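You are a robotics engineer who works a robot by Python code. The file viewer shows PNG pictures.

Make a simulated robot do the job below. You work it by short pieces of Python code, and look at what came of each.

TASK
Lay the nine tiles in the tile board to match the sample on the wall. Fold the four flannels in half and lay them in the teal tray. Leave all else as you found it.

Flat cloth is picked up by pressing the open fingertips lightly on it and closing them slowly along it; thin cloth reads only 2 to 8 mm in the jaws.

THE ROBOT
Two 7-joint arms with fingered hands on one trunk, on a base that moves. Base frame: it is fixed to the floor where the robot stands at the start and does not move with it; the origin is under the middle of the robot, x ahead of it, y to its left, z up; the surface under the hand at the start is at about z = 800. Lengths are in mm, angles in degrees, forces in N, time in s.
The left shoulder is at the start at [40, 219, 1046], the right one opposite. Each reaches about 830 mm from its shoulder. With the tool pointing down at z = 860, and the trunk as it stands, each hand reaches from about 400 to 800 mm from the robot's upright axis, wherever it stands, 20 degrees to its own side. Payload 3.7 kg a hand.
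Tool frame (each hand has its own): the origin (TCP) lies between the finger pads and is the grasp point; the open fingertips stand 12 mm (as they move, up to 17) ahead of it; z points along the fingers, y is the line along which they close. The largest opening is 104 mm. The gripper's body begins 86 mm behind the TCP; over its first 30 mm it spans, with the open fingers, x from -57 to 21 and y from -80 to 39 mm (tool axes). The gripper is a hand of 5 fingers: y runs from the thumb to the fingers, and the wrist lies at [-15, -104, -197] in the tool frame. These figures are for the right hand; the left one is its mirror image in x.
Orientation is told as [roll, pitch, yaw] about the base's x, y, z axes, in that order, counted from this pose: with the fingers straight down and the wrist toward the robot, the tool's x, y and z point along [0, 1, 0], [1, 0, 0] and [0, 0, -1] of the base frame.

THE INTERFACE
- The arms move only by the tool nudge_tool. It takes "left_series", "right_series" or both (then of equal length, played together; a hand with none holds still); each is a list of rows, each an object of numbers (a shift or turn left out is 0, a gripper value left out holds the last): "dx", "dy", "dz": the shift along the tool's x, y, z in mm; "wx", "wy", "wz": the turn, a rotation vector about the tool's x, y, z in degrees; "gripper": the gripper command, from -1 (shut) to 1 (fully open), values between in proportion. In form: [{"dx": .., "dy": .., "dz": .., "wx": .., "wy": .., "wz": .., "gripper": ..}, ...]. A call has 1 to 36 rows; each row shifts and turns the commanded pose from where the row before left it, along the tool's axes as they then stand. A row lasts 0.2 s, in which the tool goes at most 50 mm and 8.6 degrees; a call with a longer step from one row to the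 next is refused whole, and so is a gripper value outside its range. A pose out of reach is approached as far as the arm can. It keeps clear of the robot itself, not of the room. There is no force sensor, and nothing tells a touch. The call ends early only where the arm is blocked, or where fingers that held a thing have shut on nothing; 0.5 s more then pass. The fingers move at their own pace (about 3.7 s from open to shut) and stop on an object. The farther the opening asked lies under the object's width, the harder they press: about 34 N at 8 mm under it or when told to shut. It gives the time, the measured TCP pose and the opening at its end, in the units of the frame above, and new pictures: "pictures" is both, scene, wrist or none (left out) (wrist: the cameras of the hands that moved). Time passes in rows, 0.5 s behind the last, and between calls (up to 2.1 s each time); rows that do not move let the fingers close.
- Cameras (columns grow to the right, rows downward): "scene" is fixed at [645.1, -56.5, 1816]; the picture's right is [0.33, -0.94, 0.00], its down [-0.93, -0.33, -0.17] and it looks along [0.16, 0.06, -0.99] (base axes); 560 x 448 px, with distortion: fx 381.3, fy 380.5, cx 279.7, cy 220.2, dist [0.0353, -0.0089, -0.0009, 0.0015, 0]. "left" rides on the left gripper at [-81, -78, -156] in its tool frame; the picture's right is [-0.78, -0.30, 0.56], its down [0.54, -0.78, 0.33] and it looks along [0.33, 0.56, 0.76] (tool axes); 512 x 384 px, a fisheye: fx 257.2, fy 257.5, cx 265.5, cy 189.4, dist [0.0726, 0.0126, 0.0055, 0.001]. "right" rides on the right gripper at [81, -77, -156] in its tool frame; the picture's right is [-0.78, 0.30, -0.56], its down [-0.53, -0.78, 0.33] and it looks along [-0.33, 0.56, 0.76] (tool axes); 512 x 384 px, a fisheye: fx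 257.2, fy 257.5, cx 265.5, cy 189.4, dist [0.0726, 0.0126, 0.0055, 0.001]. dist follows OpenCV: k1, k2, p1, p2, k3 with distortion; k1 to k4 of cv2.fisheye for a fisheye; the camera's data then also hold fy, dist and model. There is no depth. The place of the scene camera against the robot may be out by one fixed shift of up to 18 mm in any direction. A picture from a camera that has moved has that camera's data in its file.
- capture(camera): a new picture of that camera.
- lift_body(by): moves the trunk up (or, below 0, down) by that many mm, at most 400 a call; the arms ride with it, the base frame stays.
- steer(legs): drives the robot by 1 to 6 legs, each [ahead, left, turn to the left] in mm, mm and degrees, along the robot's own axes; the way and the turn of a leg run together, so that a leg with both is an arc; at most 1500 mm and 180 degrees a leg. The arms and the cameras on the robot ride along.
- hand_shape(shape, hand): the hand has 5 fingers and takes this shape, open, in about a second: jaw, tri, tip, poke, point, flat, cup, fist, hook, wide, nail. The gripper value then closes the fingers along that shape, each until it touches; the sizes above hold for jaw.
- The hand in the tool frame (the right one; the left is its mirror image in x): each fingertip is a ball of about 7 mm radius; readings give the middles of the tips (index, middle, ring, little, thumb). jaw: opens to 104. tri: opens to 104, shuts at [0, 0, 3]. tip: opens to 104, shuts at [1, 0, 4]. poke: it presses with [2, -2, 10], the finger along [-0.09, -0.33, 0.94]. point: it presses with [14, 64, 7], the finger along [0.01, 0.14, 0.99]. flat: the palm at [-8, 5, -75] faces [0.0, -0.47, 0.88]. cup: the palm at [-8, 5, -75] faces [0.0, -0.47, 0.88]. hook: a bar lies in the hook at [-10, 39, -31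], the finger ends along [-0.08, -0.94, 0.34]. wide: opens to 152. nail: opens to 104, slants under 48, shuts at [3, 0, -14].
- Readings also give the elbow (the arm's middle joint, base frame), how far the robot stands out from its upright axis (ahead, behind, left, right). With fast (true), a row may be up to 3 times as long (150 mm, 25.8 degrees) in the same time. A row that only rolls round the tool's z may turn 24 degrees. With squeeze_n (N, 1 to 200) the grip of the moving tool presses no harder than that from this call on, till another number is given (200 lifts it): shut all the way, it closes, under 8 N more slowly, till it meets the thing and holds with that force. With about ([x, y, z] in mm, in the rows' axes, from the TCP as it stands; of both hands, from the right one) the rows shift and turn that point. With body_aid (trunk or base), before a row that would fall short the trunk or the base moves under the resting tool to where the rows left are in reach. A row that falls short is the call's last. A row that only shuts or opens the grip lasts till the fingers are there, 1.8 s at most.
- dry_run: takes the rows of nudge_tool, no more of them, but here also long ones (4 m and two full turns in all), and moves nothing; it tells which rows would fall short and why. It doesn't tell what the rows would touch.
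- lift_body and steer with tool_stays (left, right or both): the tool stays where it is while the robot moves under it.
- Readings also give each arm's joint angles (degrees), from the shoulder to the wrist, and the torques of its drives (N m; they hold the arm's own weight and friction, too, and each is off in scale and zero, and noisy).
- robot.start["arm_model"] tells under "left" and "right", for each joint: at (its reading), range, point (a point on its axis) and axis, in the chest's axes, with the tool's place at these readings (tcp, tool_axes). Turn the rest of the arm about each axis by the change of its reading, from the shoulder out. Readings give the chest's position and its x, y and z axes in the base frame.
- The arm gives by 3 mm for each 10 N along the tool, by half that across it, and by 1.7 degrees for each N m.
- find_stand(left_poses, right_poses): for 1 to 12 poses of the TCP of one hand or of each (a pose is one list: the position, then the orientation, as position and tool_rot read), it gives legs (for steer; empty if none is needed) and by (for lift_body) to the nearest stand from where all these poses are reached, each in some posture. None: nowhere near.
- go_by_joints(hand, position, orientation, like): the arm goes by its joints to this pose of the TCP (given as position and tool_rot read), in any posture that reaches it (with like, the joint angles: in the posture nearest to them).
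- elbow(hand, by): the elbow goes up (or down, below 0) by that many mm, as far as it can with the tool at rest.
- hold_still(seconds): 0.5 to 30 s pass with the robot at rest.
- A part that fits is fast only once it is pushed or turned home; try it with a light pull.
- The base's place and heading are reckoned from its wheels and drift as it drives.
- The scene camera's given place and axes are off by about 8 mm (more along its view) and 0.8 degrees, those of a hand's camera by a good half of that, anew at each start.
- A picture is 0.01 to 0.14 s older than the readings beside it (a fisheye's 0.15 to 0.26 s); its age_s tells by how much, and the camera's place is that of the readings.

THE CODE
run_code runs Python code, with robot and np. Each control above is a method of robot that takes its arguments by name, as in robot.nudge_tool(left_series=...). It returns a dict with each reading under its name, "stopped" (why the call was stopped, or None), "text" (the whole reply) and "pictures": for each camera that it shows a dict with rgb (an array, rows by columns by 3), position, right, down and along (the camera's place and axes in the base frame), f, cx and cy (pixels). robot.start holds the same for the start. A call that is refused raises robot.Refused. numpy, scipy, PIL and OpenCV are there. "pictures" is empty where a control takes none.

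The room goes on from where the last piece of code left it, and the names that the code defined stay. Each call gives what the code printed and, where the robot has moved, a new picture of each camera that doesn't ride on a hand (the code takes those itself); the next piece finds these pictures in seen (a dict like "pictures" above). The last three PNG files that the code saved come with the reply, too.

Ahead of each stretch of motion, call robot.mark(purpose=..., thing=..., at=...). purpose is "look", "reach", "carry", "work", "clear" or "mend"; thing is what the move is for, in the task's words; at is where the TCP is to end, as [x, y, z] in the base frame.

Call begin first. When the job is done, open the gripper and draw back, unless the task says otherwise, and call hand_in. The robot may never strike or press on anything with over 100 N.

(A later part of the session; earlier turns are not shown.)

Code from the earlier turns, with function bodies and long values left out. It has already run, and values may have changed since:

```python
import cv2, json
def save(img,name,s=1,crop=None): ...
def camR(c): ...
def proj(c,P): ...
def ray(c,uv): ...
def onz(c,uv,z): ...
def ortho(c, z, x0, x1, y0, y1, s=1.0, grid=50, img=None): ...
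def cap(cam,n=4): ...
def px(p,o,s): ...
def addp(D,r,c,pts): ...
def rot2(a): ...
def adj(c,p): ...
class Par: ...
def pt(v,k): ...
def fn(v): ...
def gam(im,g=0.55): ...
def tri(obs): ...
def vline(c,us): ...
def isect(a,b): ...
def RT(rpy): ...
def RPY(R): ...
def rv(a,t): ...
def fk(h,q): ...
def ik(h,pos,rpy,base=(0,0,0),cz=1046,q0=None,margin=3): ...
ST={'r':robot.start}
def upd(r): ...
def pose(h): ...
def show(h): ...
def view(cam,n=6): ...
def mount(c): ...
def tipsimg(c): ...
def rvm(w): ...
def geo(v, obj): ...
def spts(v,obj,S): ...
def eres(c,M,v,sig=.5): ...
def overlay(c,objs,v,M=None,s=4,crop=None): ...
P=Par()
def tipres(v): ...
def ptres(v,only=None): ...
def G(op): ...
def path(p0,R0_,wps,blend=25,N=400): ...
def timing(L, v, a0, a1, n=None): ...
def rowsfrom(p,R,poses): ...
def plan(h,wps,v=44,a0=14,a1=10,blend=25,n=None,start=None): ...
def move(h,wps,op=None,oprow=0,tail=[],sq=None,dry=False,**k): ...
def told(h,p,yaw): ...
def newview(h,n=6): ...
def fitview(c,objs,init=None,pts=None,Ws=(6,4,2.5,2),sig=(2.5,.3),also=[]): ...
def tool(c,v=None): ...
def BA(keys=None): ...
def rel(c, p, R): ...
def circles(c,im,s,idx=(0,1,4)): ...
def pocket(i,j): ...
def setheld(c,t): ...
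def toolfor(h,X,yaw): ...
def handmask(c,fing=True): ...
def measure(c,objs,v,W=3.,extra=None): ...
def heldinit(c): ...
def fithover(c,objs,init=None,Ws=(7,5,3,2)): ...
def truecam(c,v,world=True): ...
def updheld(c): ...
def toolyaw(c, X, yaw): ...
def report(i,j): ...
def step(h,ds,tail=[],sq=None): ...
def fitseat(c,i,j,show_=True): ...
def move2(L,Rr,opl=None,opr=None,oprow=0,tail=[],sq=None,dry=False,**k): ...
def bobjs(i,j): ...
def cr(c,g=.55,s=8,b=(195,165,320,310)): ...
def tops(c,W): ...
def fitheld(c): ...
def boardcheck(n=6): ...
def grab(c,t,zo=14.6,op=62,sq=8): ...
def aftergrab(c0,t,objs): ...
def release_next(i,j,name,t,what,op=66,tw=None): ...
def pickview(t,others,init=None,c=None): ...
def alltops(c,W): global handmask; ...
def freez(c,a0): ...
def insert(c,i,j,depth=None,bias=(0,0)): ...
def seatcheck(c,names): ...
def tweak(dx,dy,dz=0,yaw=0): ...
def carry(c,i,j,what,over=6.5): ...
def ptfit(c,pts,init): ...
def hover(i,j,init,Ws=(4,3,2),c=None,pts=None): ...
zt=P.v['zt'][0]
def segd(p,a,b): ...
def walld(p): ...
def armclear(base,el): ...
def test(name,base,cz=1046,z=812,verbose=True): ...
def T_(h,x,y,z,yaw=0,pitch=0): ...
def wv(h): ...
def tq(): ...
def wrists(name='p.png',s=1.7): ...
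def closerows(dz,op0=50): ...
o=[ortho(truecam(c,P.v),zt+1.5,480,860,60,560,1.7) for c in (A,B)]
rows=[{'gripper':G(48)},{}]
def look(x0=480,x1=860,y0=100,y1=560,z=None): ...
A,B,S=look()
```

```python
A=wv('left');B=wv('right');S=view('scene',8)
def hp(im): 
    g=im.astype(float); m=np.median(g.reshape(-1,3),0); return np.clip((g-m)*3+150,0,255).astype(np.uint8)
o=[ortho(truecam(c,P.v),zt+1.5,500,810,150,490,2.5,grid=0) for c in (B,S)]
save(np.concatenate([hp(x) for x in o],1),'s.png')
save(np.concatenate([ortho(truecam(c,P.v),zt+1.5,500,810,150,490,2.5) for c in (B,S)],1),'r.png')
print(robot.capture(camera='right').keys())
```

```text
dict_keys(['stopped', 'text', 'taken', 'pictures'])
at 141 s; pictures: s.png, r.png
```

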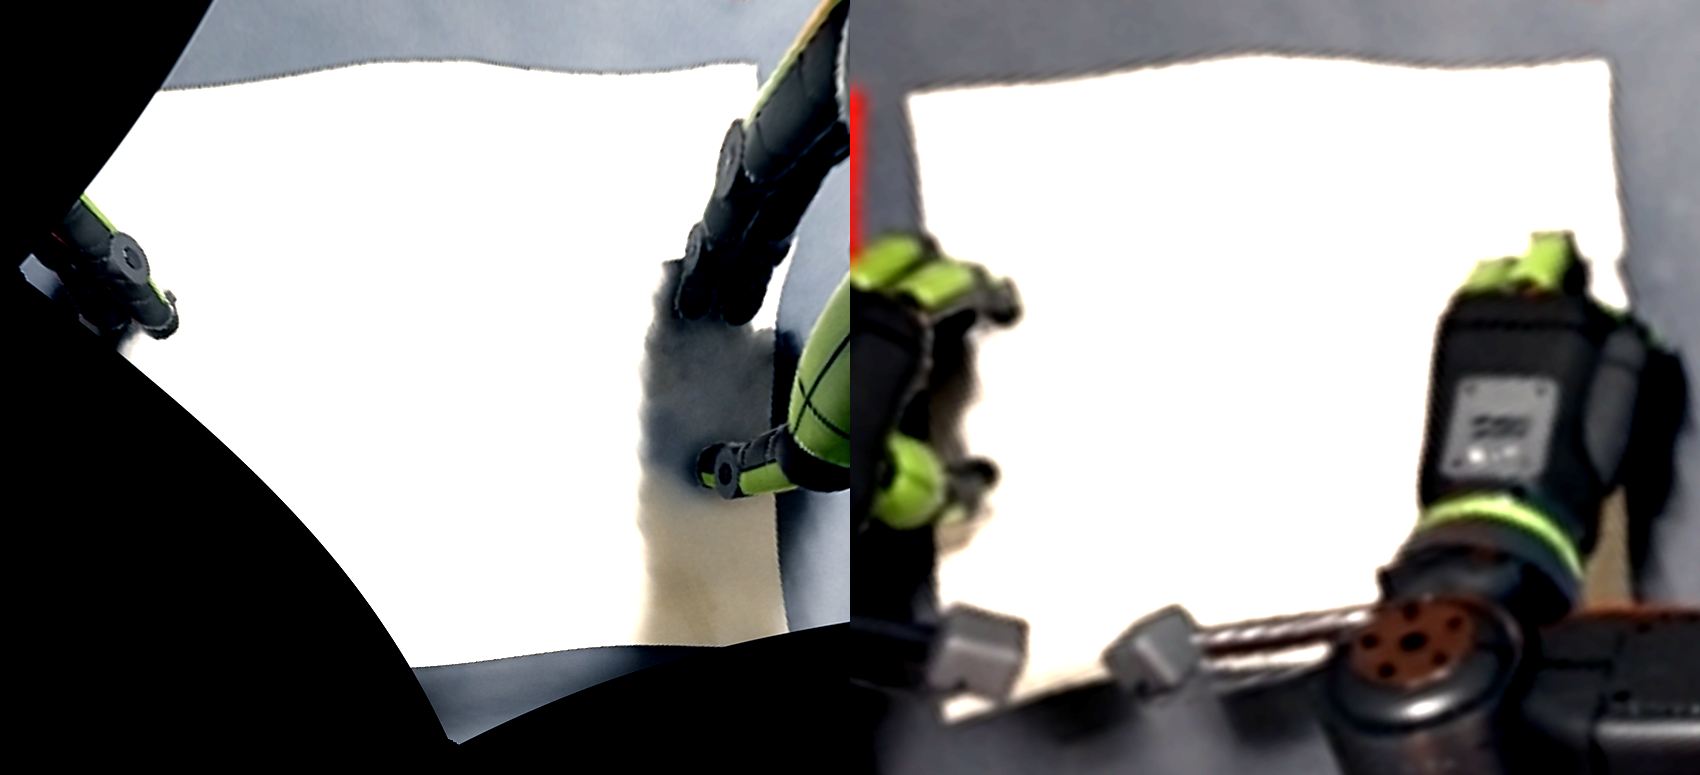

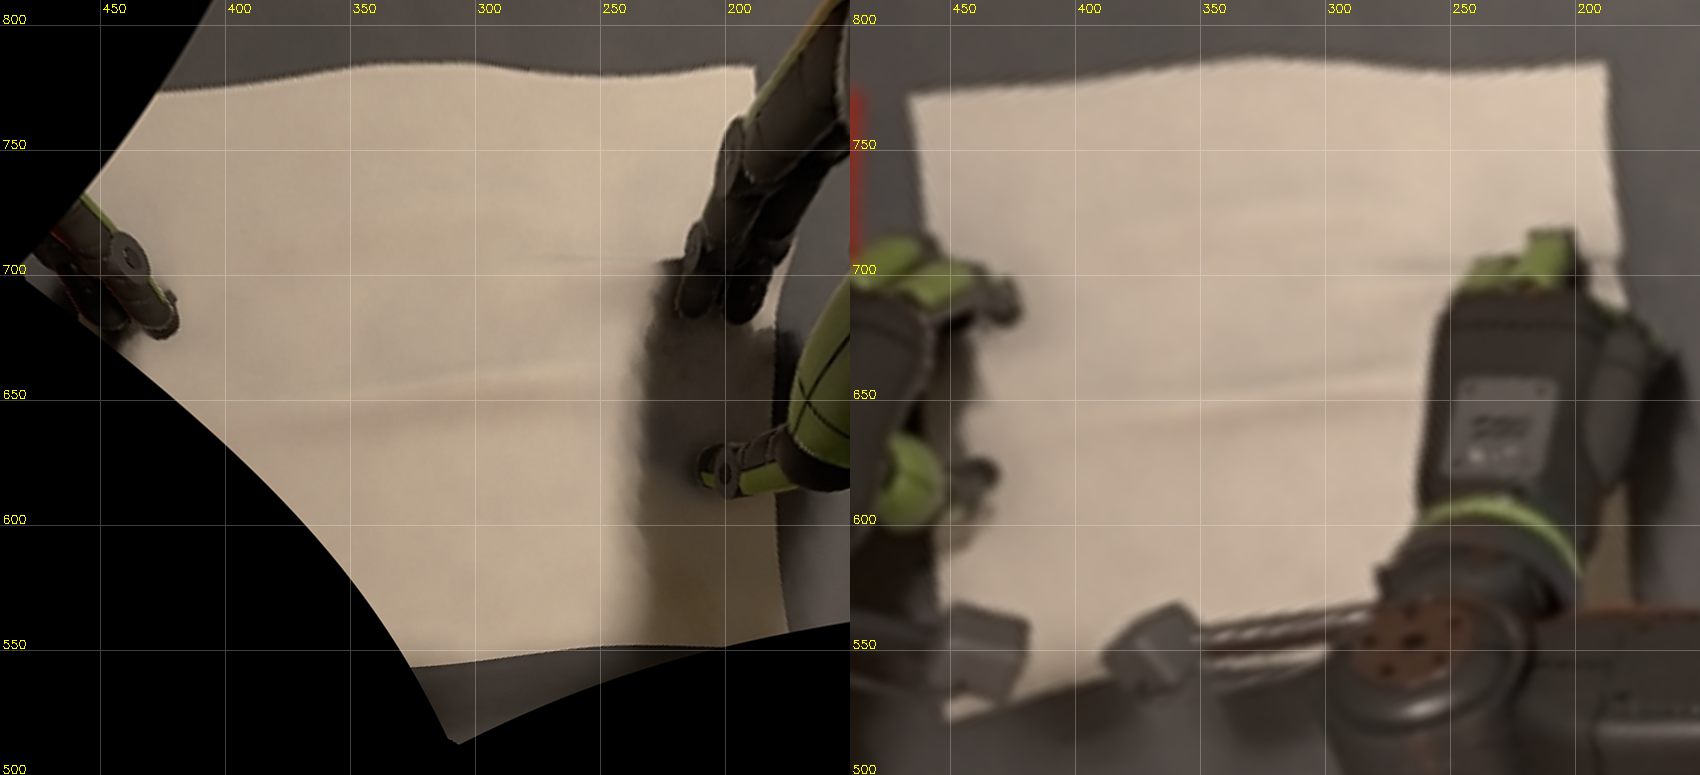

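```python
Rr=[{'dz':-8},{'dz':-5,'dy':6,'gripper':G(40)},{'dy':10},{'dy':6,'dz':5},{'dz':6},{'dz':3},{'dz':1.8}]
Lr=[{},{},{},{},{},{'dz':1.5},{'dz':1.5}]
upd(robot.nudge_tool(left_series=Lr,right_series=Rr)); tq(); print(ST['r']['left_fingertips'],ST['r']['right_fingertips'])
upd(robot.nudge_tool(left_series=[{'gripper':G(o)} for o in (42,36,30,24,18)]+[{},{}],right_series=[{'gripper':G(o)} for o in (36,32,28,23,18)]+[{},{}])); tq(); print(ST['r']['left_fingertips'],ST['r']['right_fingertips'])
A,B,S=look()
```

```text
L [656.6, 433.0, 813.8] 48.3 [4.54, 5.96, 2.55, 0.61, 0.23, 0.1, 0.0] | R [673.2, 206.1, 809.7] 49.7 [12.7, -0.01, 2.09, 0.67, 0.34, 0.27, 0.04]
[[-8.6, 31.0, 3.9], [8.6, 30.9, 3.8], [26.2, -7.3, -55.4], [35.8, -8.2, -61.8], [-0.4, -32.0, 3.7]] [[7.8, 31.4, 3.5], [-8.8, 31.5, 3.0], [-25.0, -7.6, -55.3], [-36.0, -8.3, -61.8], [0.7, -32.7, 3.1]]
STOPPED stopped in row 1 (left hand): the held thing left the tool; the commanded pose is now the measured one
L [655.6, 432.3, 814.2] 44.9 [6.83, 6.93, 5.0, 0.26, -0.47, 0.66, 0.07] | R [673.5, 206.2, 810.4] 46.0 [14.14, 0.73, 3.79, 0.56, -0.29, 0.07, 0.08]
[[-8.6, 29.6, 4.7], [9.0, 29.2, 4.3], [25.1, -7.3, -56.5], [35.8, -8.2, -61.8], [-0.4, -32.0, 3.7]] [[9.0, 30.3, 4.1], [-8.1, 31.2, 3.8], [-25.0, -7.6, -55.3], [-36.0, -8.3, -61.8], [0.1, -30.4, 2.5]]
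at 145 s; pictures: scene, p.png, s.png
```

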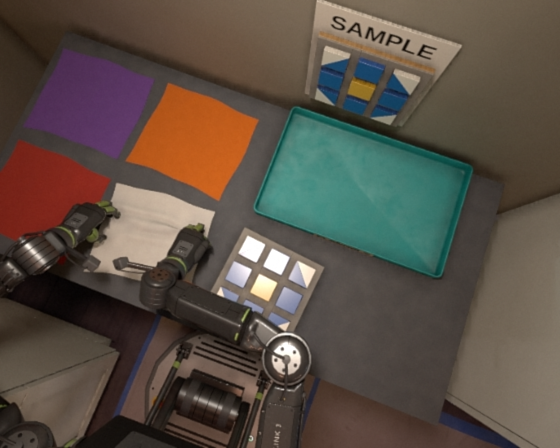

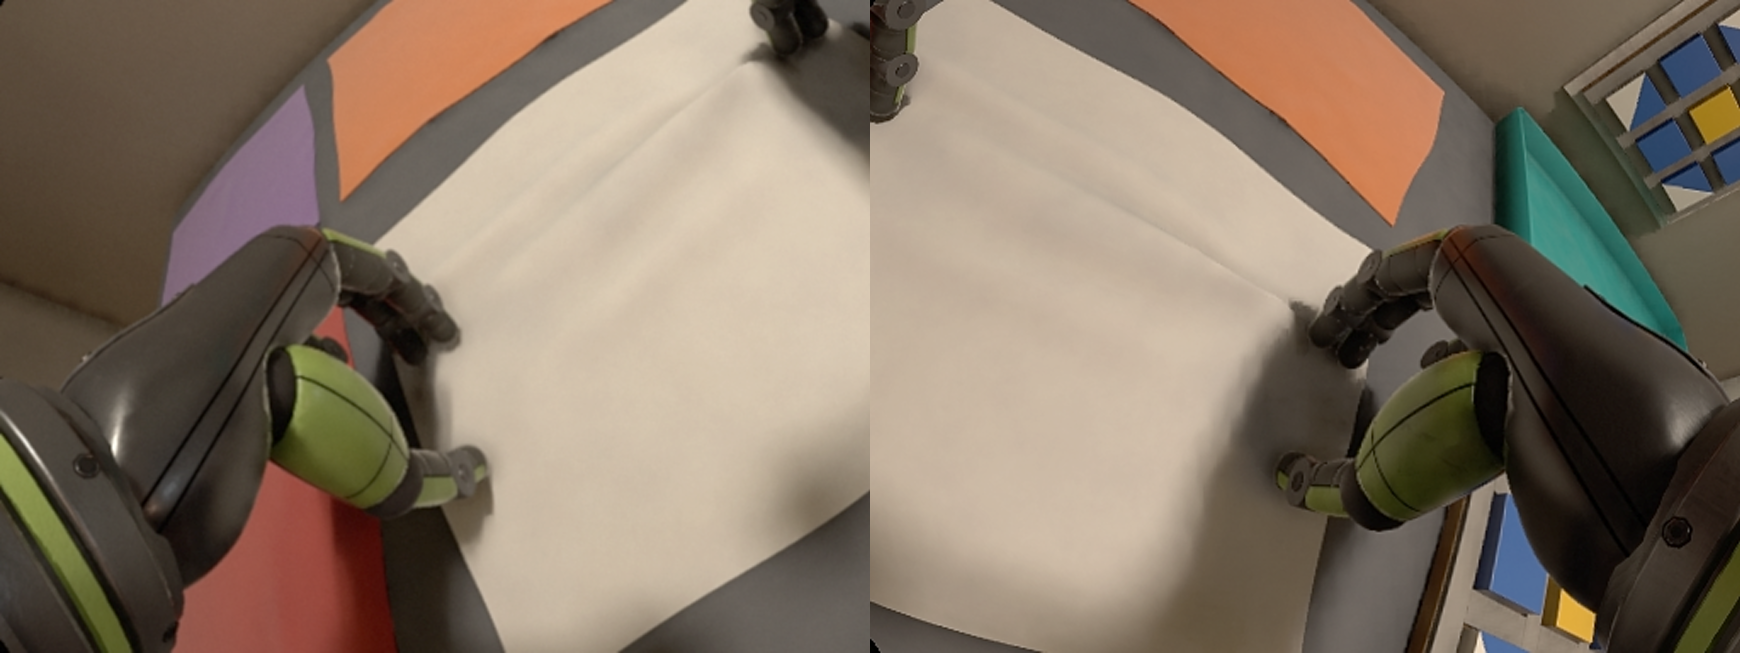

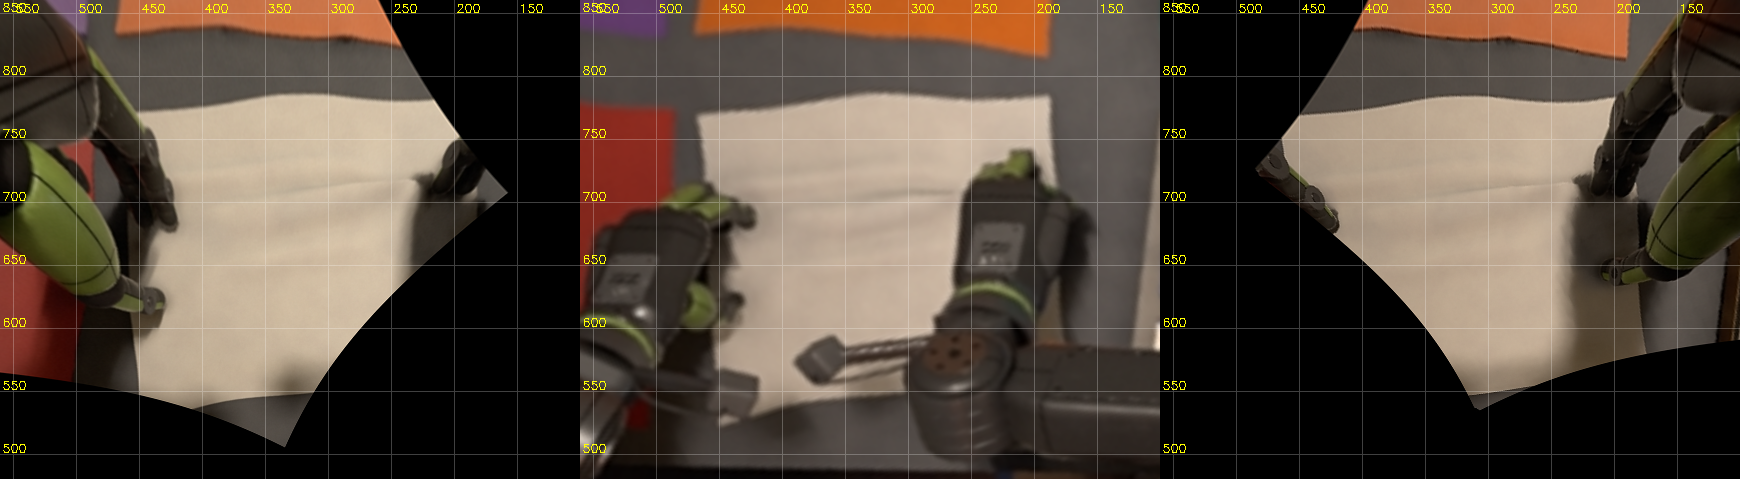

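```python
rows=[{'dz':2.2},{}]+[{'gripper':G(o)} for o in (40,35,30,25,20)]+[{},{}]
r=upd(robot.nudge_tool(left_series=rows,right_series=rows)); print(r['time_s']); tq(); print(ST['r']['left_fingertips'],ST['r']['right_fingertips'])
A,B,S=look()
```

```text
STOPPED stopped in row 4 (left hand): the held thing left the tool; the commanded pose is now the measured one
153.5
L [657.3, 432.3, 814.0] 36.1 [7.09, 7.19, 4.75, 0.55, -0.29, 0.37, 0.03] | R [675.4, 206.7, 810.8] 48.3 [14.95, 0.89, 4.27, 0.45, -0.52, 0.16, 0.08]
[[-8.8, 25.3, 4.1], [6.9, 25.0, 4.1], [25.1, -7.3, -56.5], [35.8, -8.2, -61.8], [0.3, -27.4, 3.1]] [[7.9, 31.2, 4.2], [-8.1, 31.2, 3.8], [-25.0, -7.6, -55.3], [-36.0, -8.3, -61.8], [-0.3, -32.5, 3.3]]
at 154 s; pictures: scene, p.png, s.png
```

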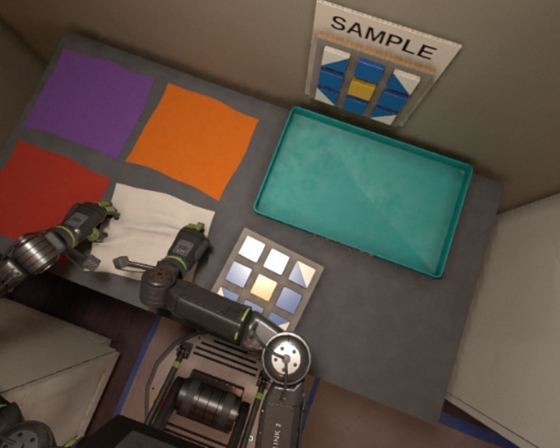

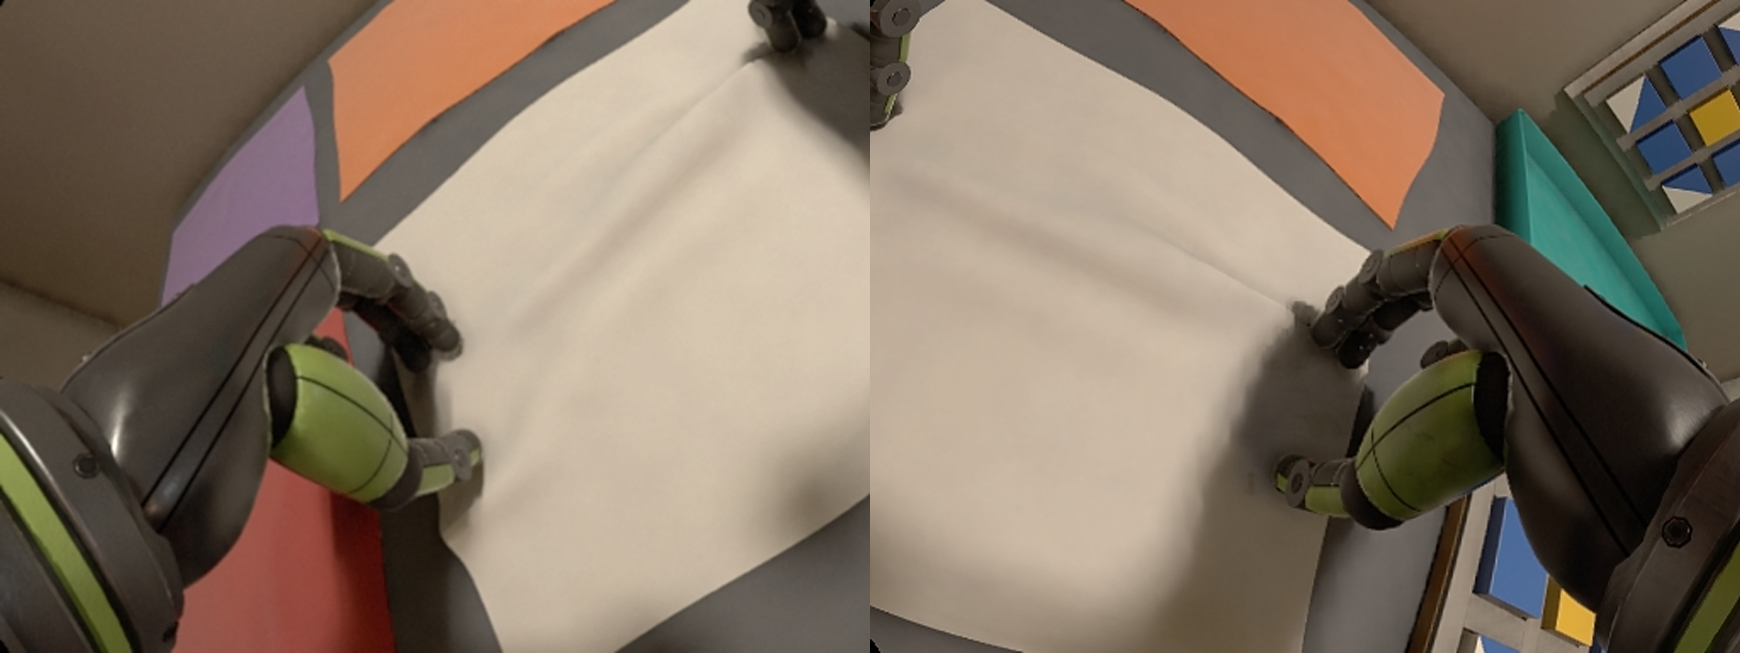

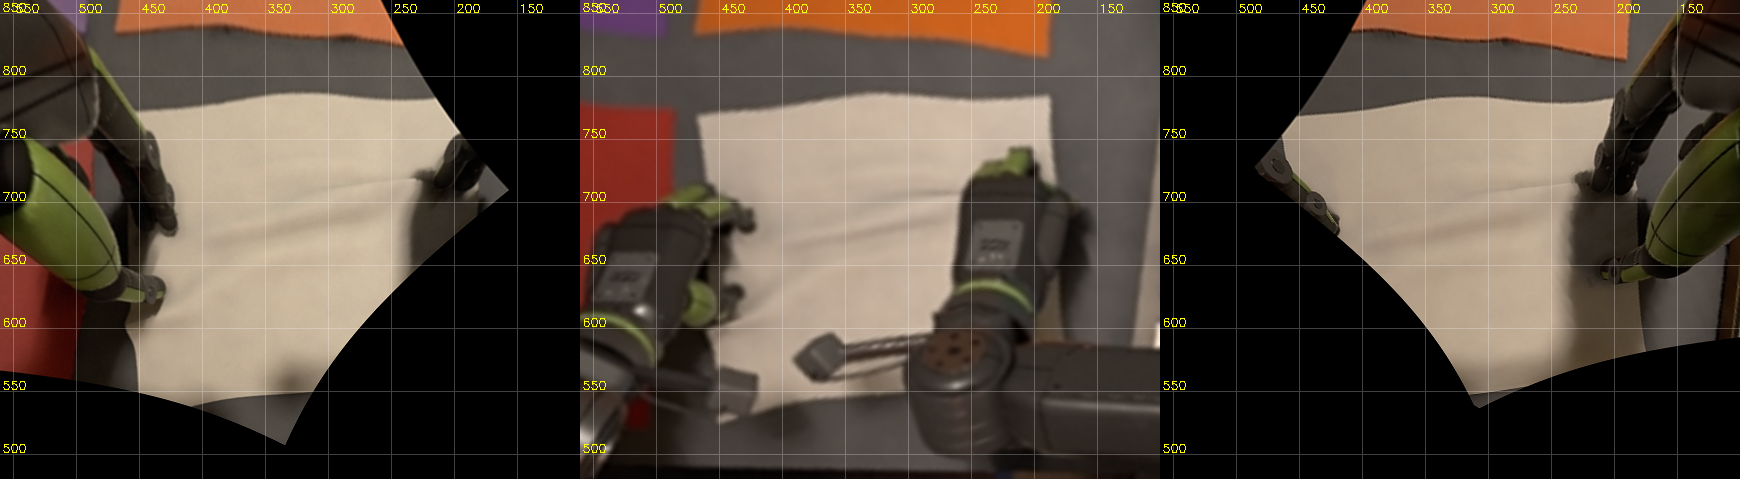

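```python
Lr=[{'gripper':G(o)} for o in (31,26,21,16)]+[{}]; Rr=[{'gripper':G(o)} for o in (40,32,24,16)]+[{}]
t0=ST['r']['time_s']; r=upd(robot.nudge_tool(left_series=Lr,right_series=Rr)); print(r['time_s']-t0); tq(); print(ST['r']['left_fingertips'],ST['r']['right_fingertips'])
A,B,S=look()
```

```text
STOPPED stopped in row 1 (left hand): the held thing left the tool; the commanded pose is now the measured one
1.0
L [657.3, 432.7, 813.6] 28.3 [7.96, 6.74, 5.22, 0.11, -0.16, 0.29, -0.1] | R [674.9, 206.8, 810.7] 48.5 [15.55, -0.21, 4.15, 0.38, -0.46, 0.3, 0.07]
[[-9.3, 22.2, 3.6], [8.2, 22.2, 2.7], [25.1, -7.3, -56.5], [36.8, -8.4, -62.0], [-0.7, -20.9, 3.1]] [[8.2, 32.0, 3.9], [-8.1, 31.2, 3.8], [-25.0, -7.6, -55.3], [-36.0, -8.3, -61.8], [-0.3, -32.5, 3.3]]
at 155 s; pictures: scene, p.png, s.png
```

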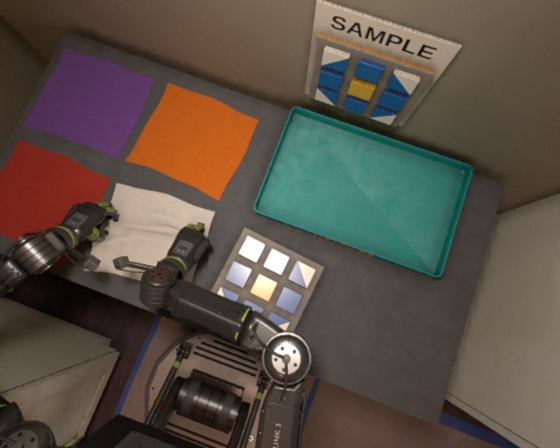

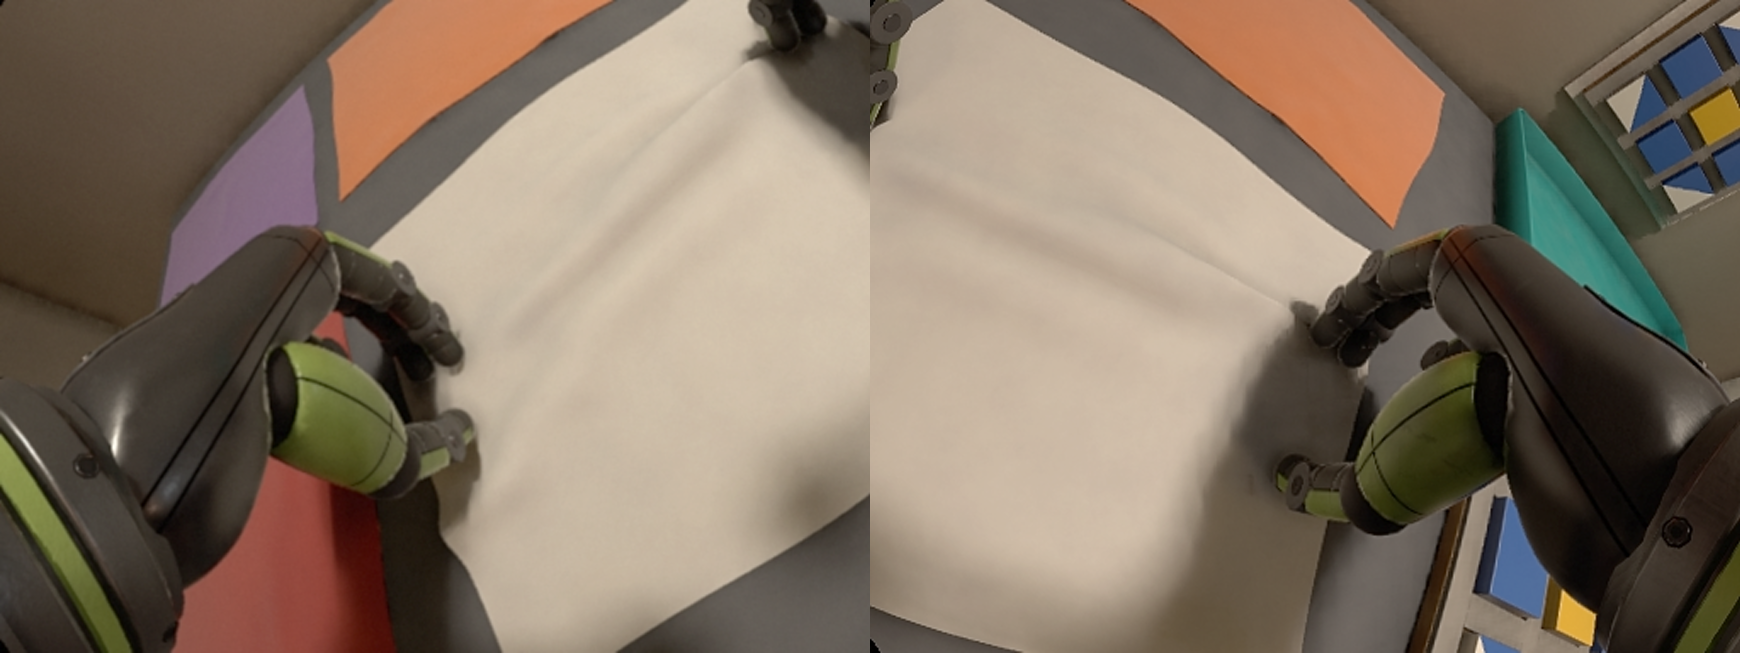

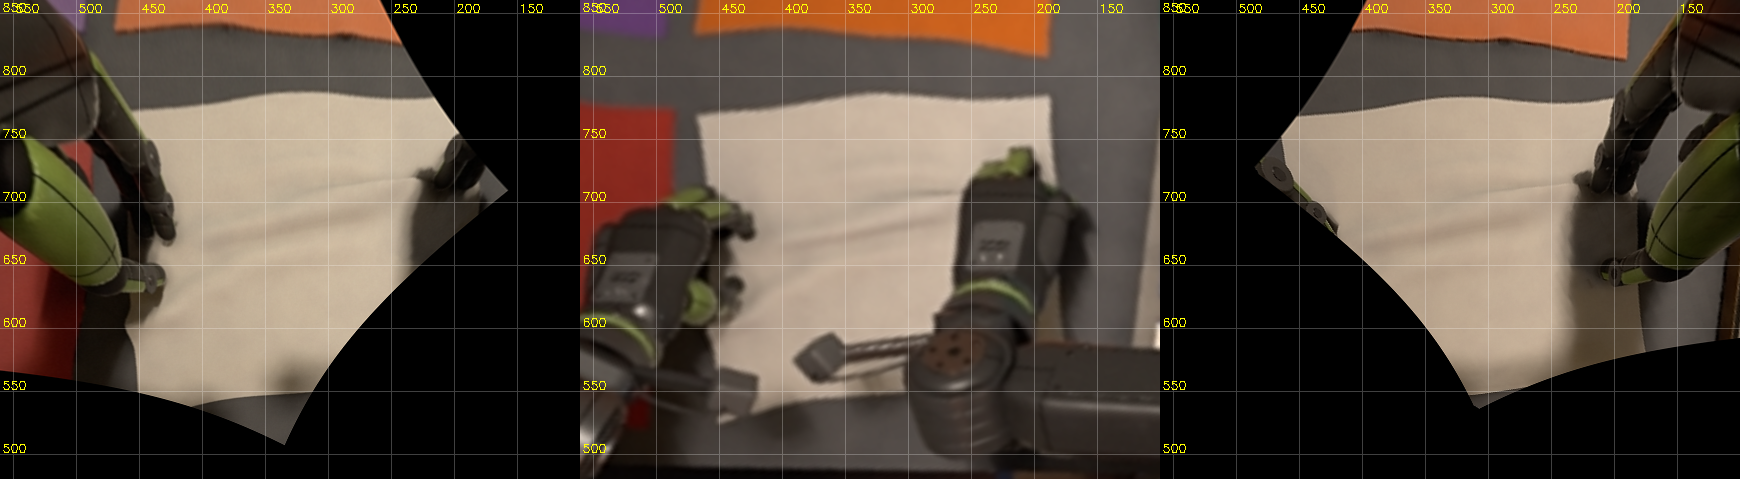

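```python
rows=[{'dz':0.8,'gripper':-1}]+[{}]*9
t0=ST['r']['time_s']; r=upd(robot.nudge_tool(left_series=rows,right_series=rows)); print(r['time_s']-t0); tq(); print(ST['r']['left_fingertips'],ST['r']['right_fingertips'])
A,B,S=look()
```

```text
STOPPED stopped in row 1 (left hand): the held thing left the tool; the commanded pose is now the measured one
4.0
L [656.9, 432.0, 813.5] 0.0 [7.14, 7.95, 5.22, -0.43, -0.38, 0.35, -0.04] | R [674.9, 206.8, 810.7] 48.5 [15.27, -0.12, 4.17, 0.38, -0.39, 0.22, 0.05]
[[-9.0, 0.9, 4.2], [10.5, -4.1, 1.9], [24.5, -7.1, -61.4], [35.7, -8.0, -68.2], [-0.7, -0.4, 2.5]] [[8.2, 32.0, 3.9], [-8.1, 31.2, 3.8], [-25.0, -7.6, -55.3], [-36.0, -8.3, -61.8], [-0.3, -32.5, 3.3]]
at 161 s; pictures: scene, p.png, s.png
```

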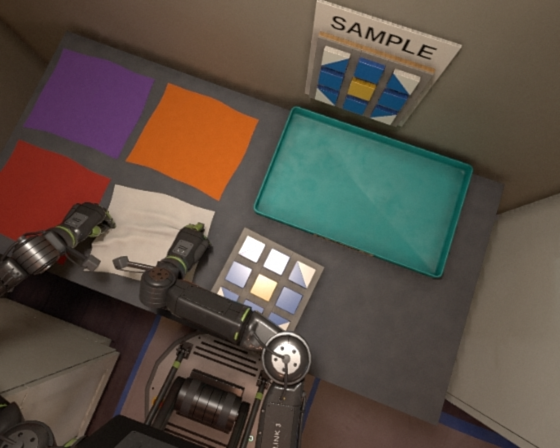

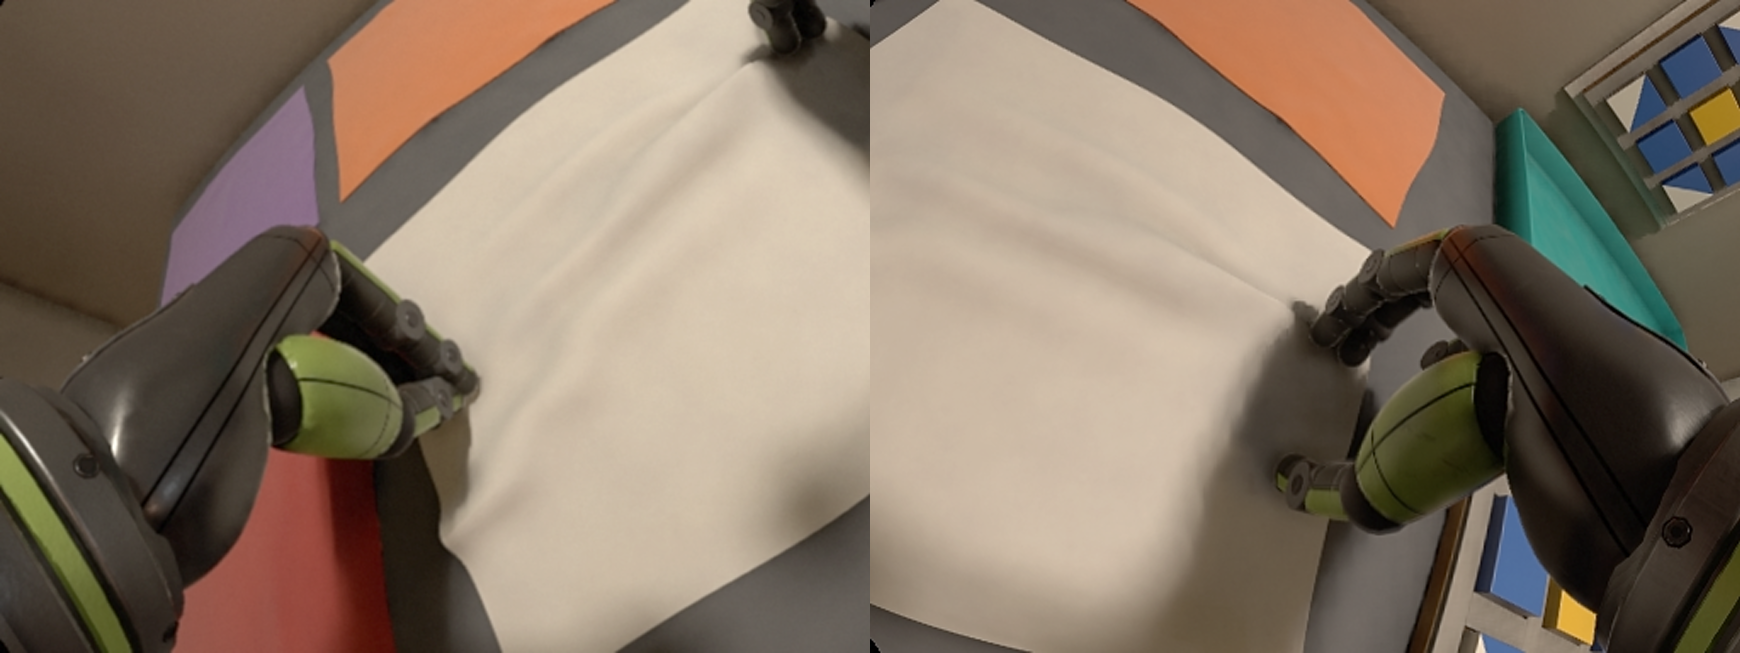

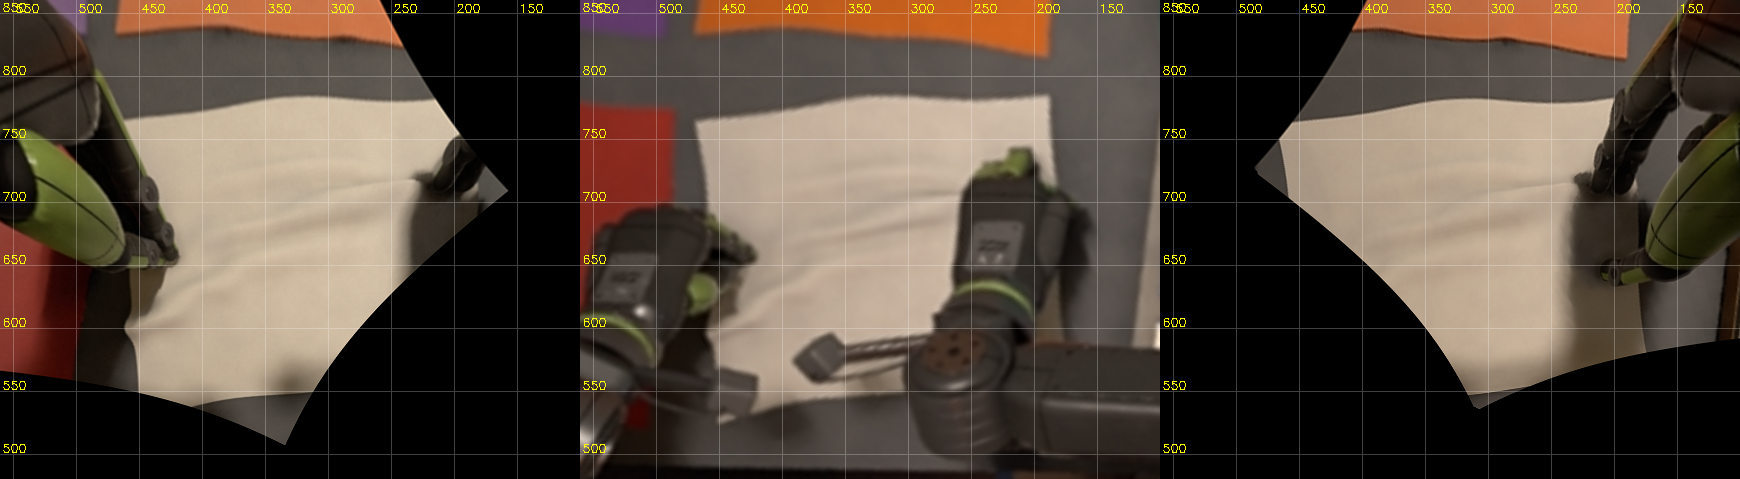

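```python
t0=ST['r']['time_s']; r=upd(robot.nudge_tool(right_series=[{'dz':0.8},{'gripper':-1},{},{},{}])); print(r['time_s']-t0); tq(); print(ST['r']['right_fingertips']); print(r['text'][:300])
A,B,S=look()
```

```text
5.400000000000006
L [656.7, 432.3, 813.6] 0.0 [8.11, 7.22, 5.41, -0.09, -0.34, 0.37, -0.02] | R [674.9, 207.0, 810.9] 48.1 [14.94, 0.32, 3.81, 0.5, -0.41, 0.27, 0.07]
[[8.2, 32.0, 3.9], [-8.1, 31.2, 3.8], [-25.0, -7.6, -55.3], [-36.0, -8.3, -61.8], [1.1, -32.2, 2.7]]
time_s: 163.9
left_position: [656.7, 432.3, 813.6]
left_tool_rot: [-0.4, -0.4, -0.1]
left_opening: 0.0
left_shape: tri
left_fingertips: [[-9.0, 2.5, 3.5], [10.5, -4.1, 1.9], [25.9, -4.9, -64.9], [37.3, -4.9, -70.2], [-0.7, -0.4, 2.5]]
left_joint angles: [48.9, 77.8, -50.4, 113.2, 60.8, -61.0, 37.5]
at 166 s; pictures: scene, p.png, s.png
```

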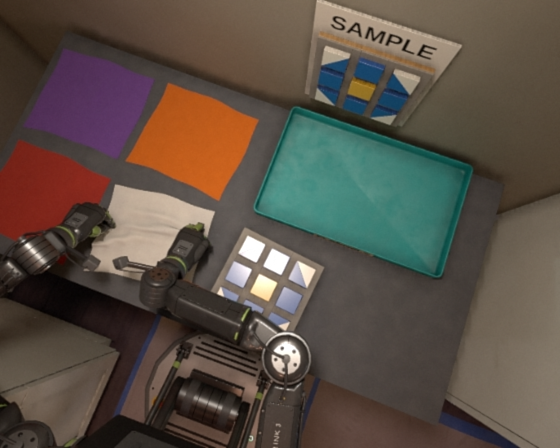

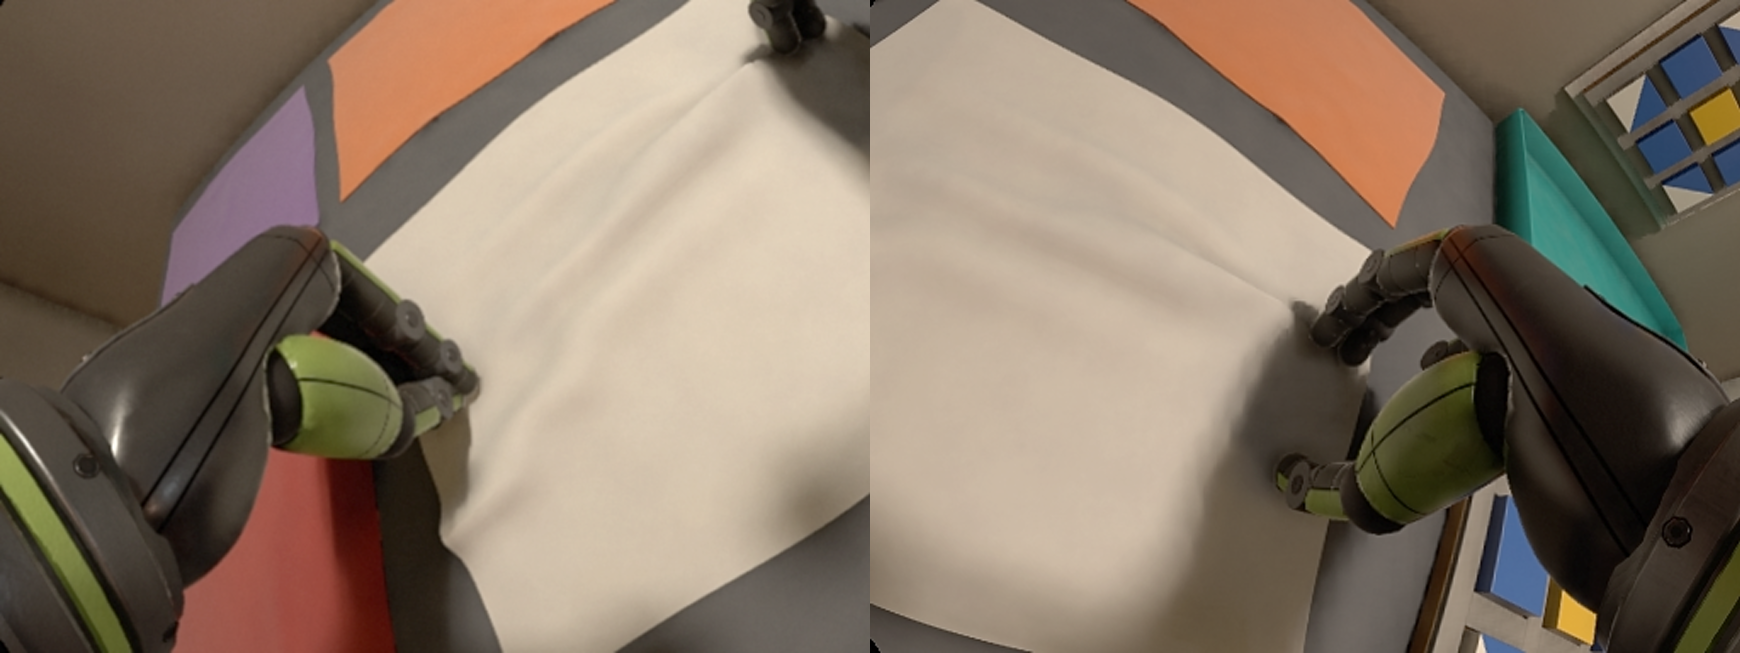

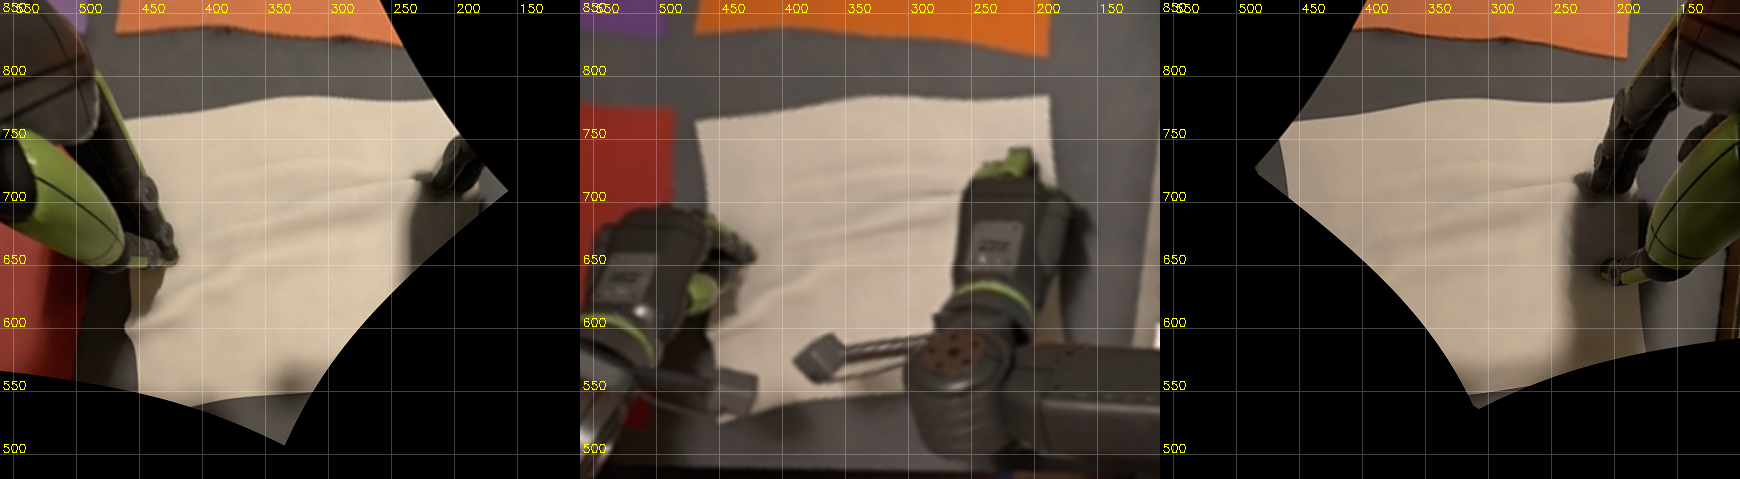

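```python
A,B,S=look()
save(gam(S['rgb'],.8),'sc.png',2.5)
```

```text
at 170 s; pictures: p.png, s.png, sc.png
```

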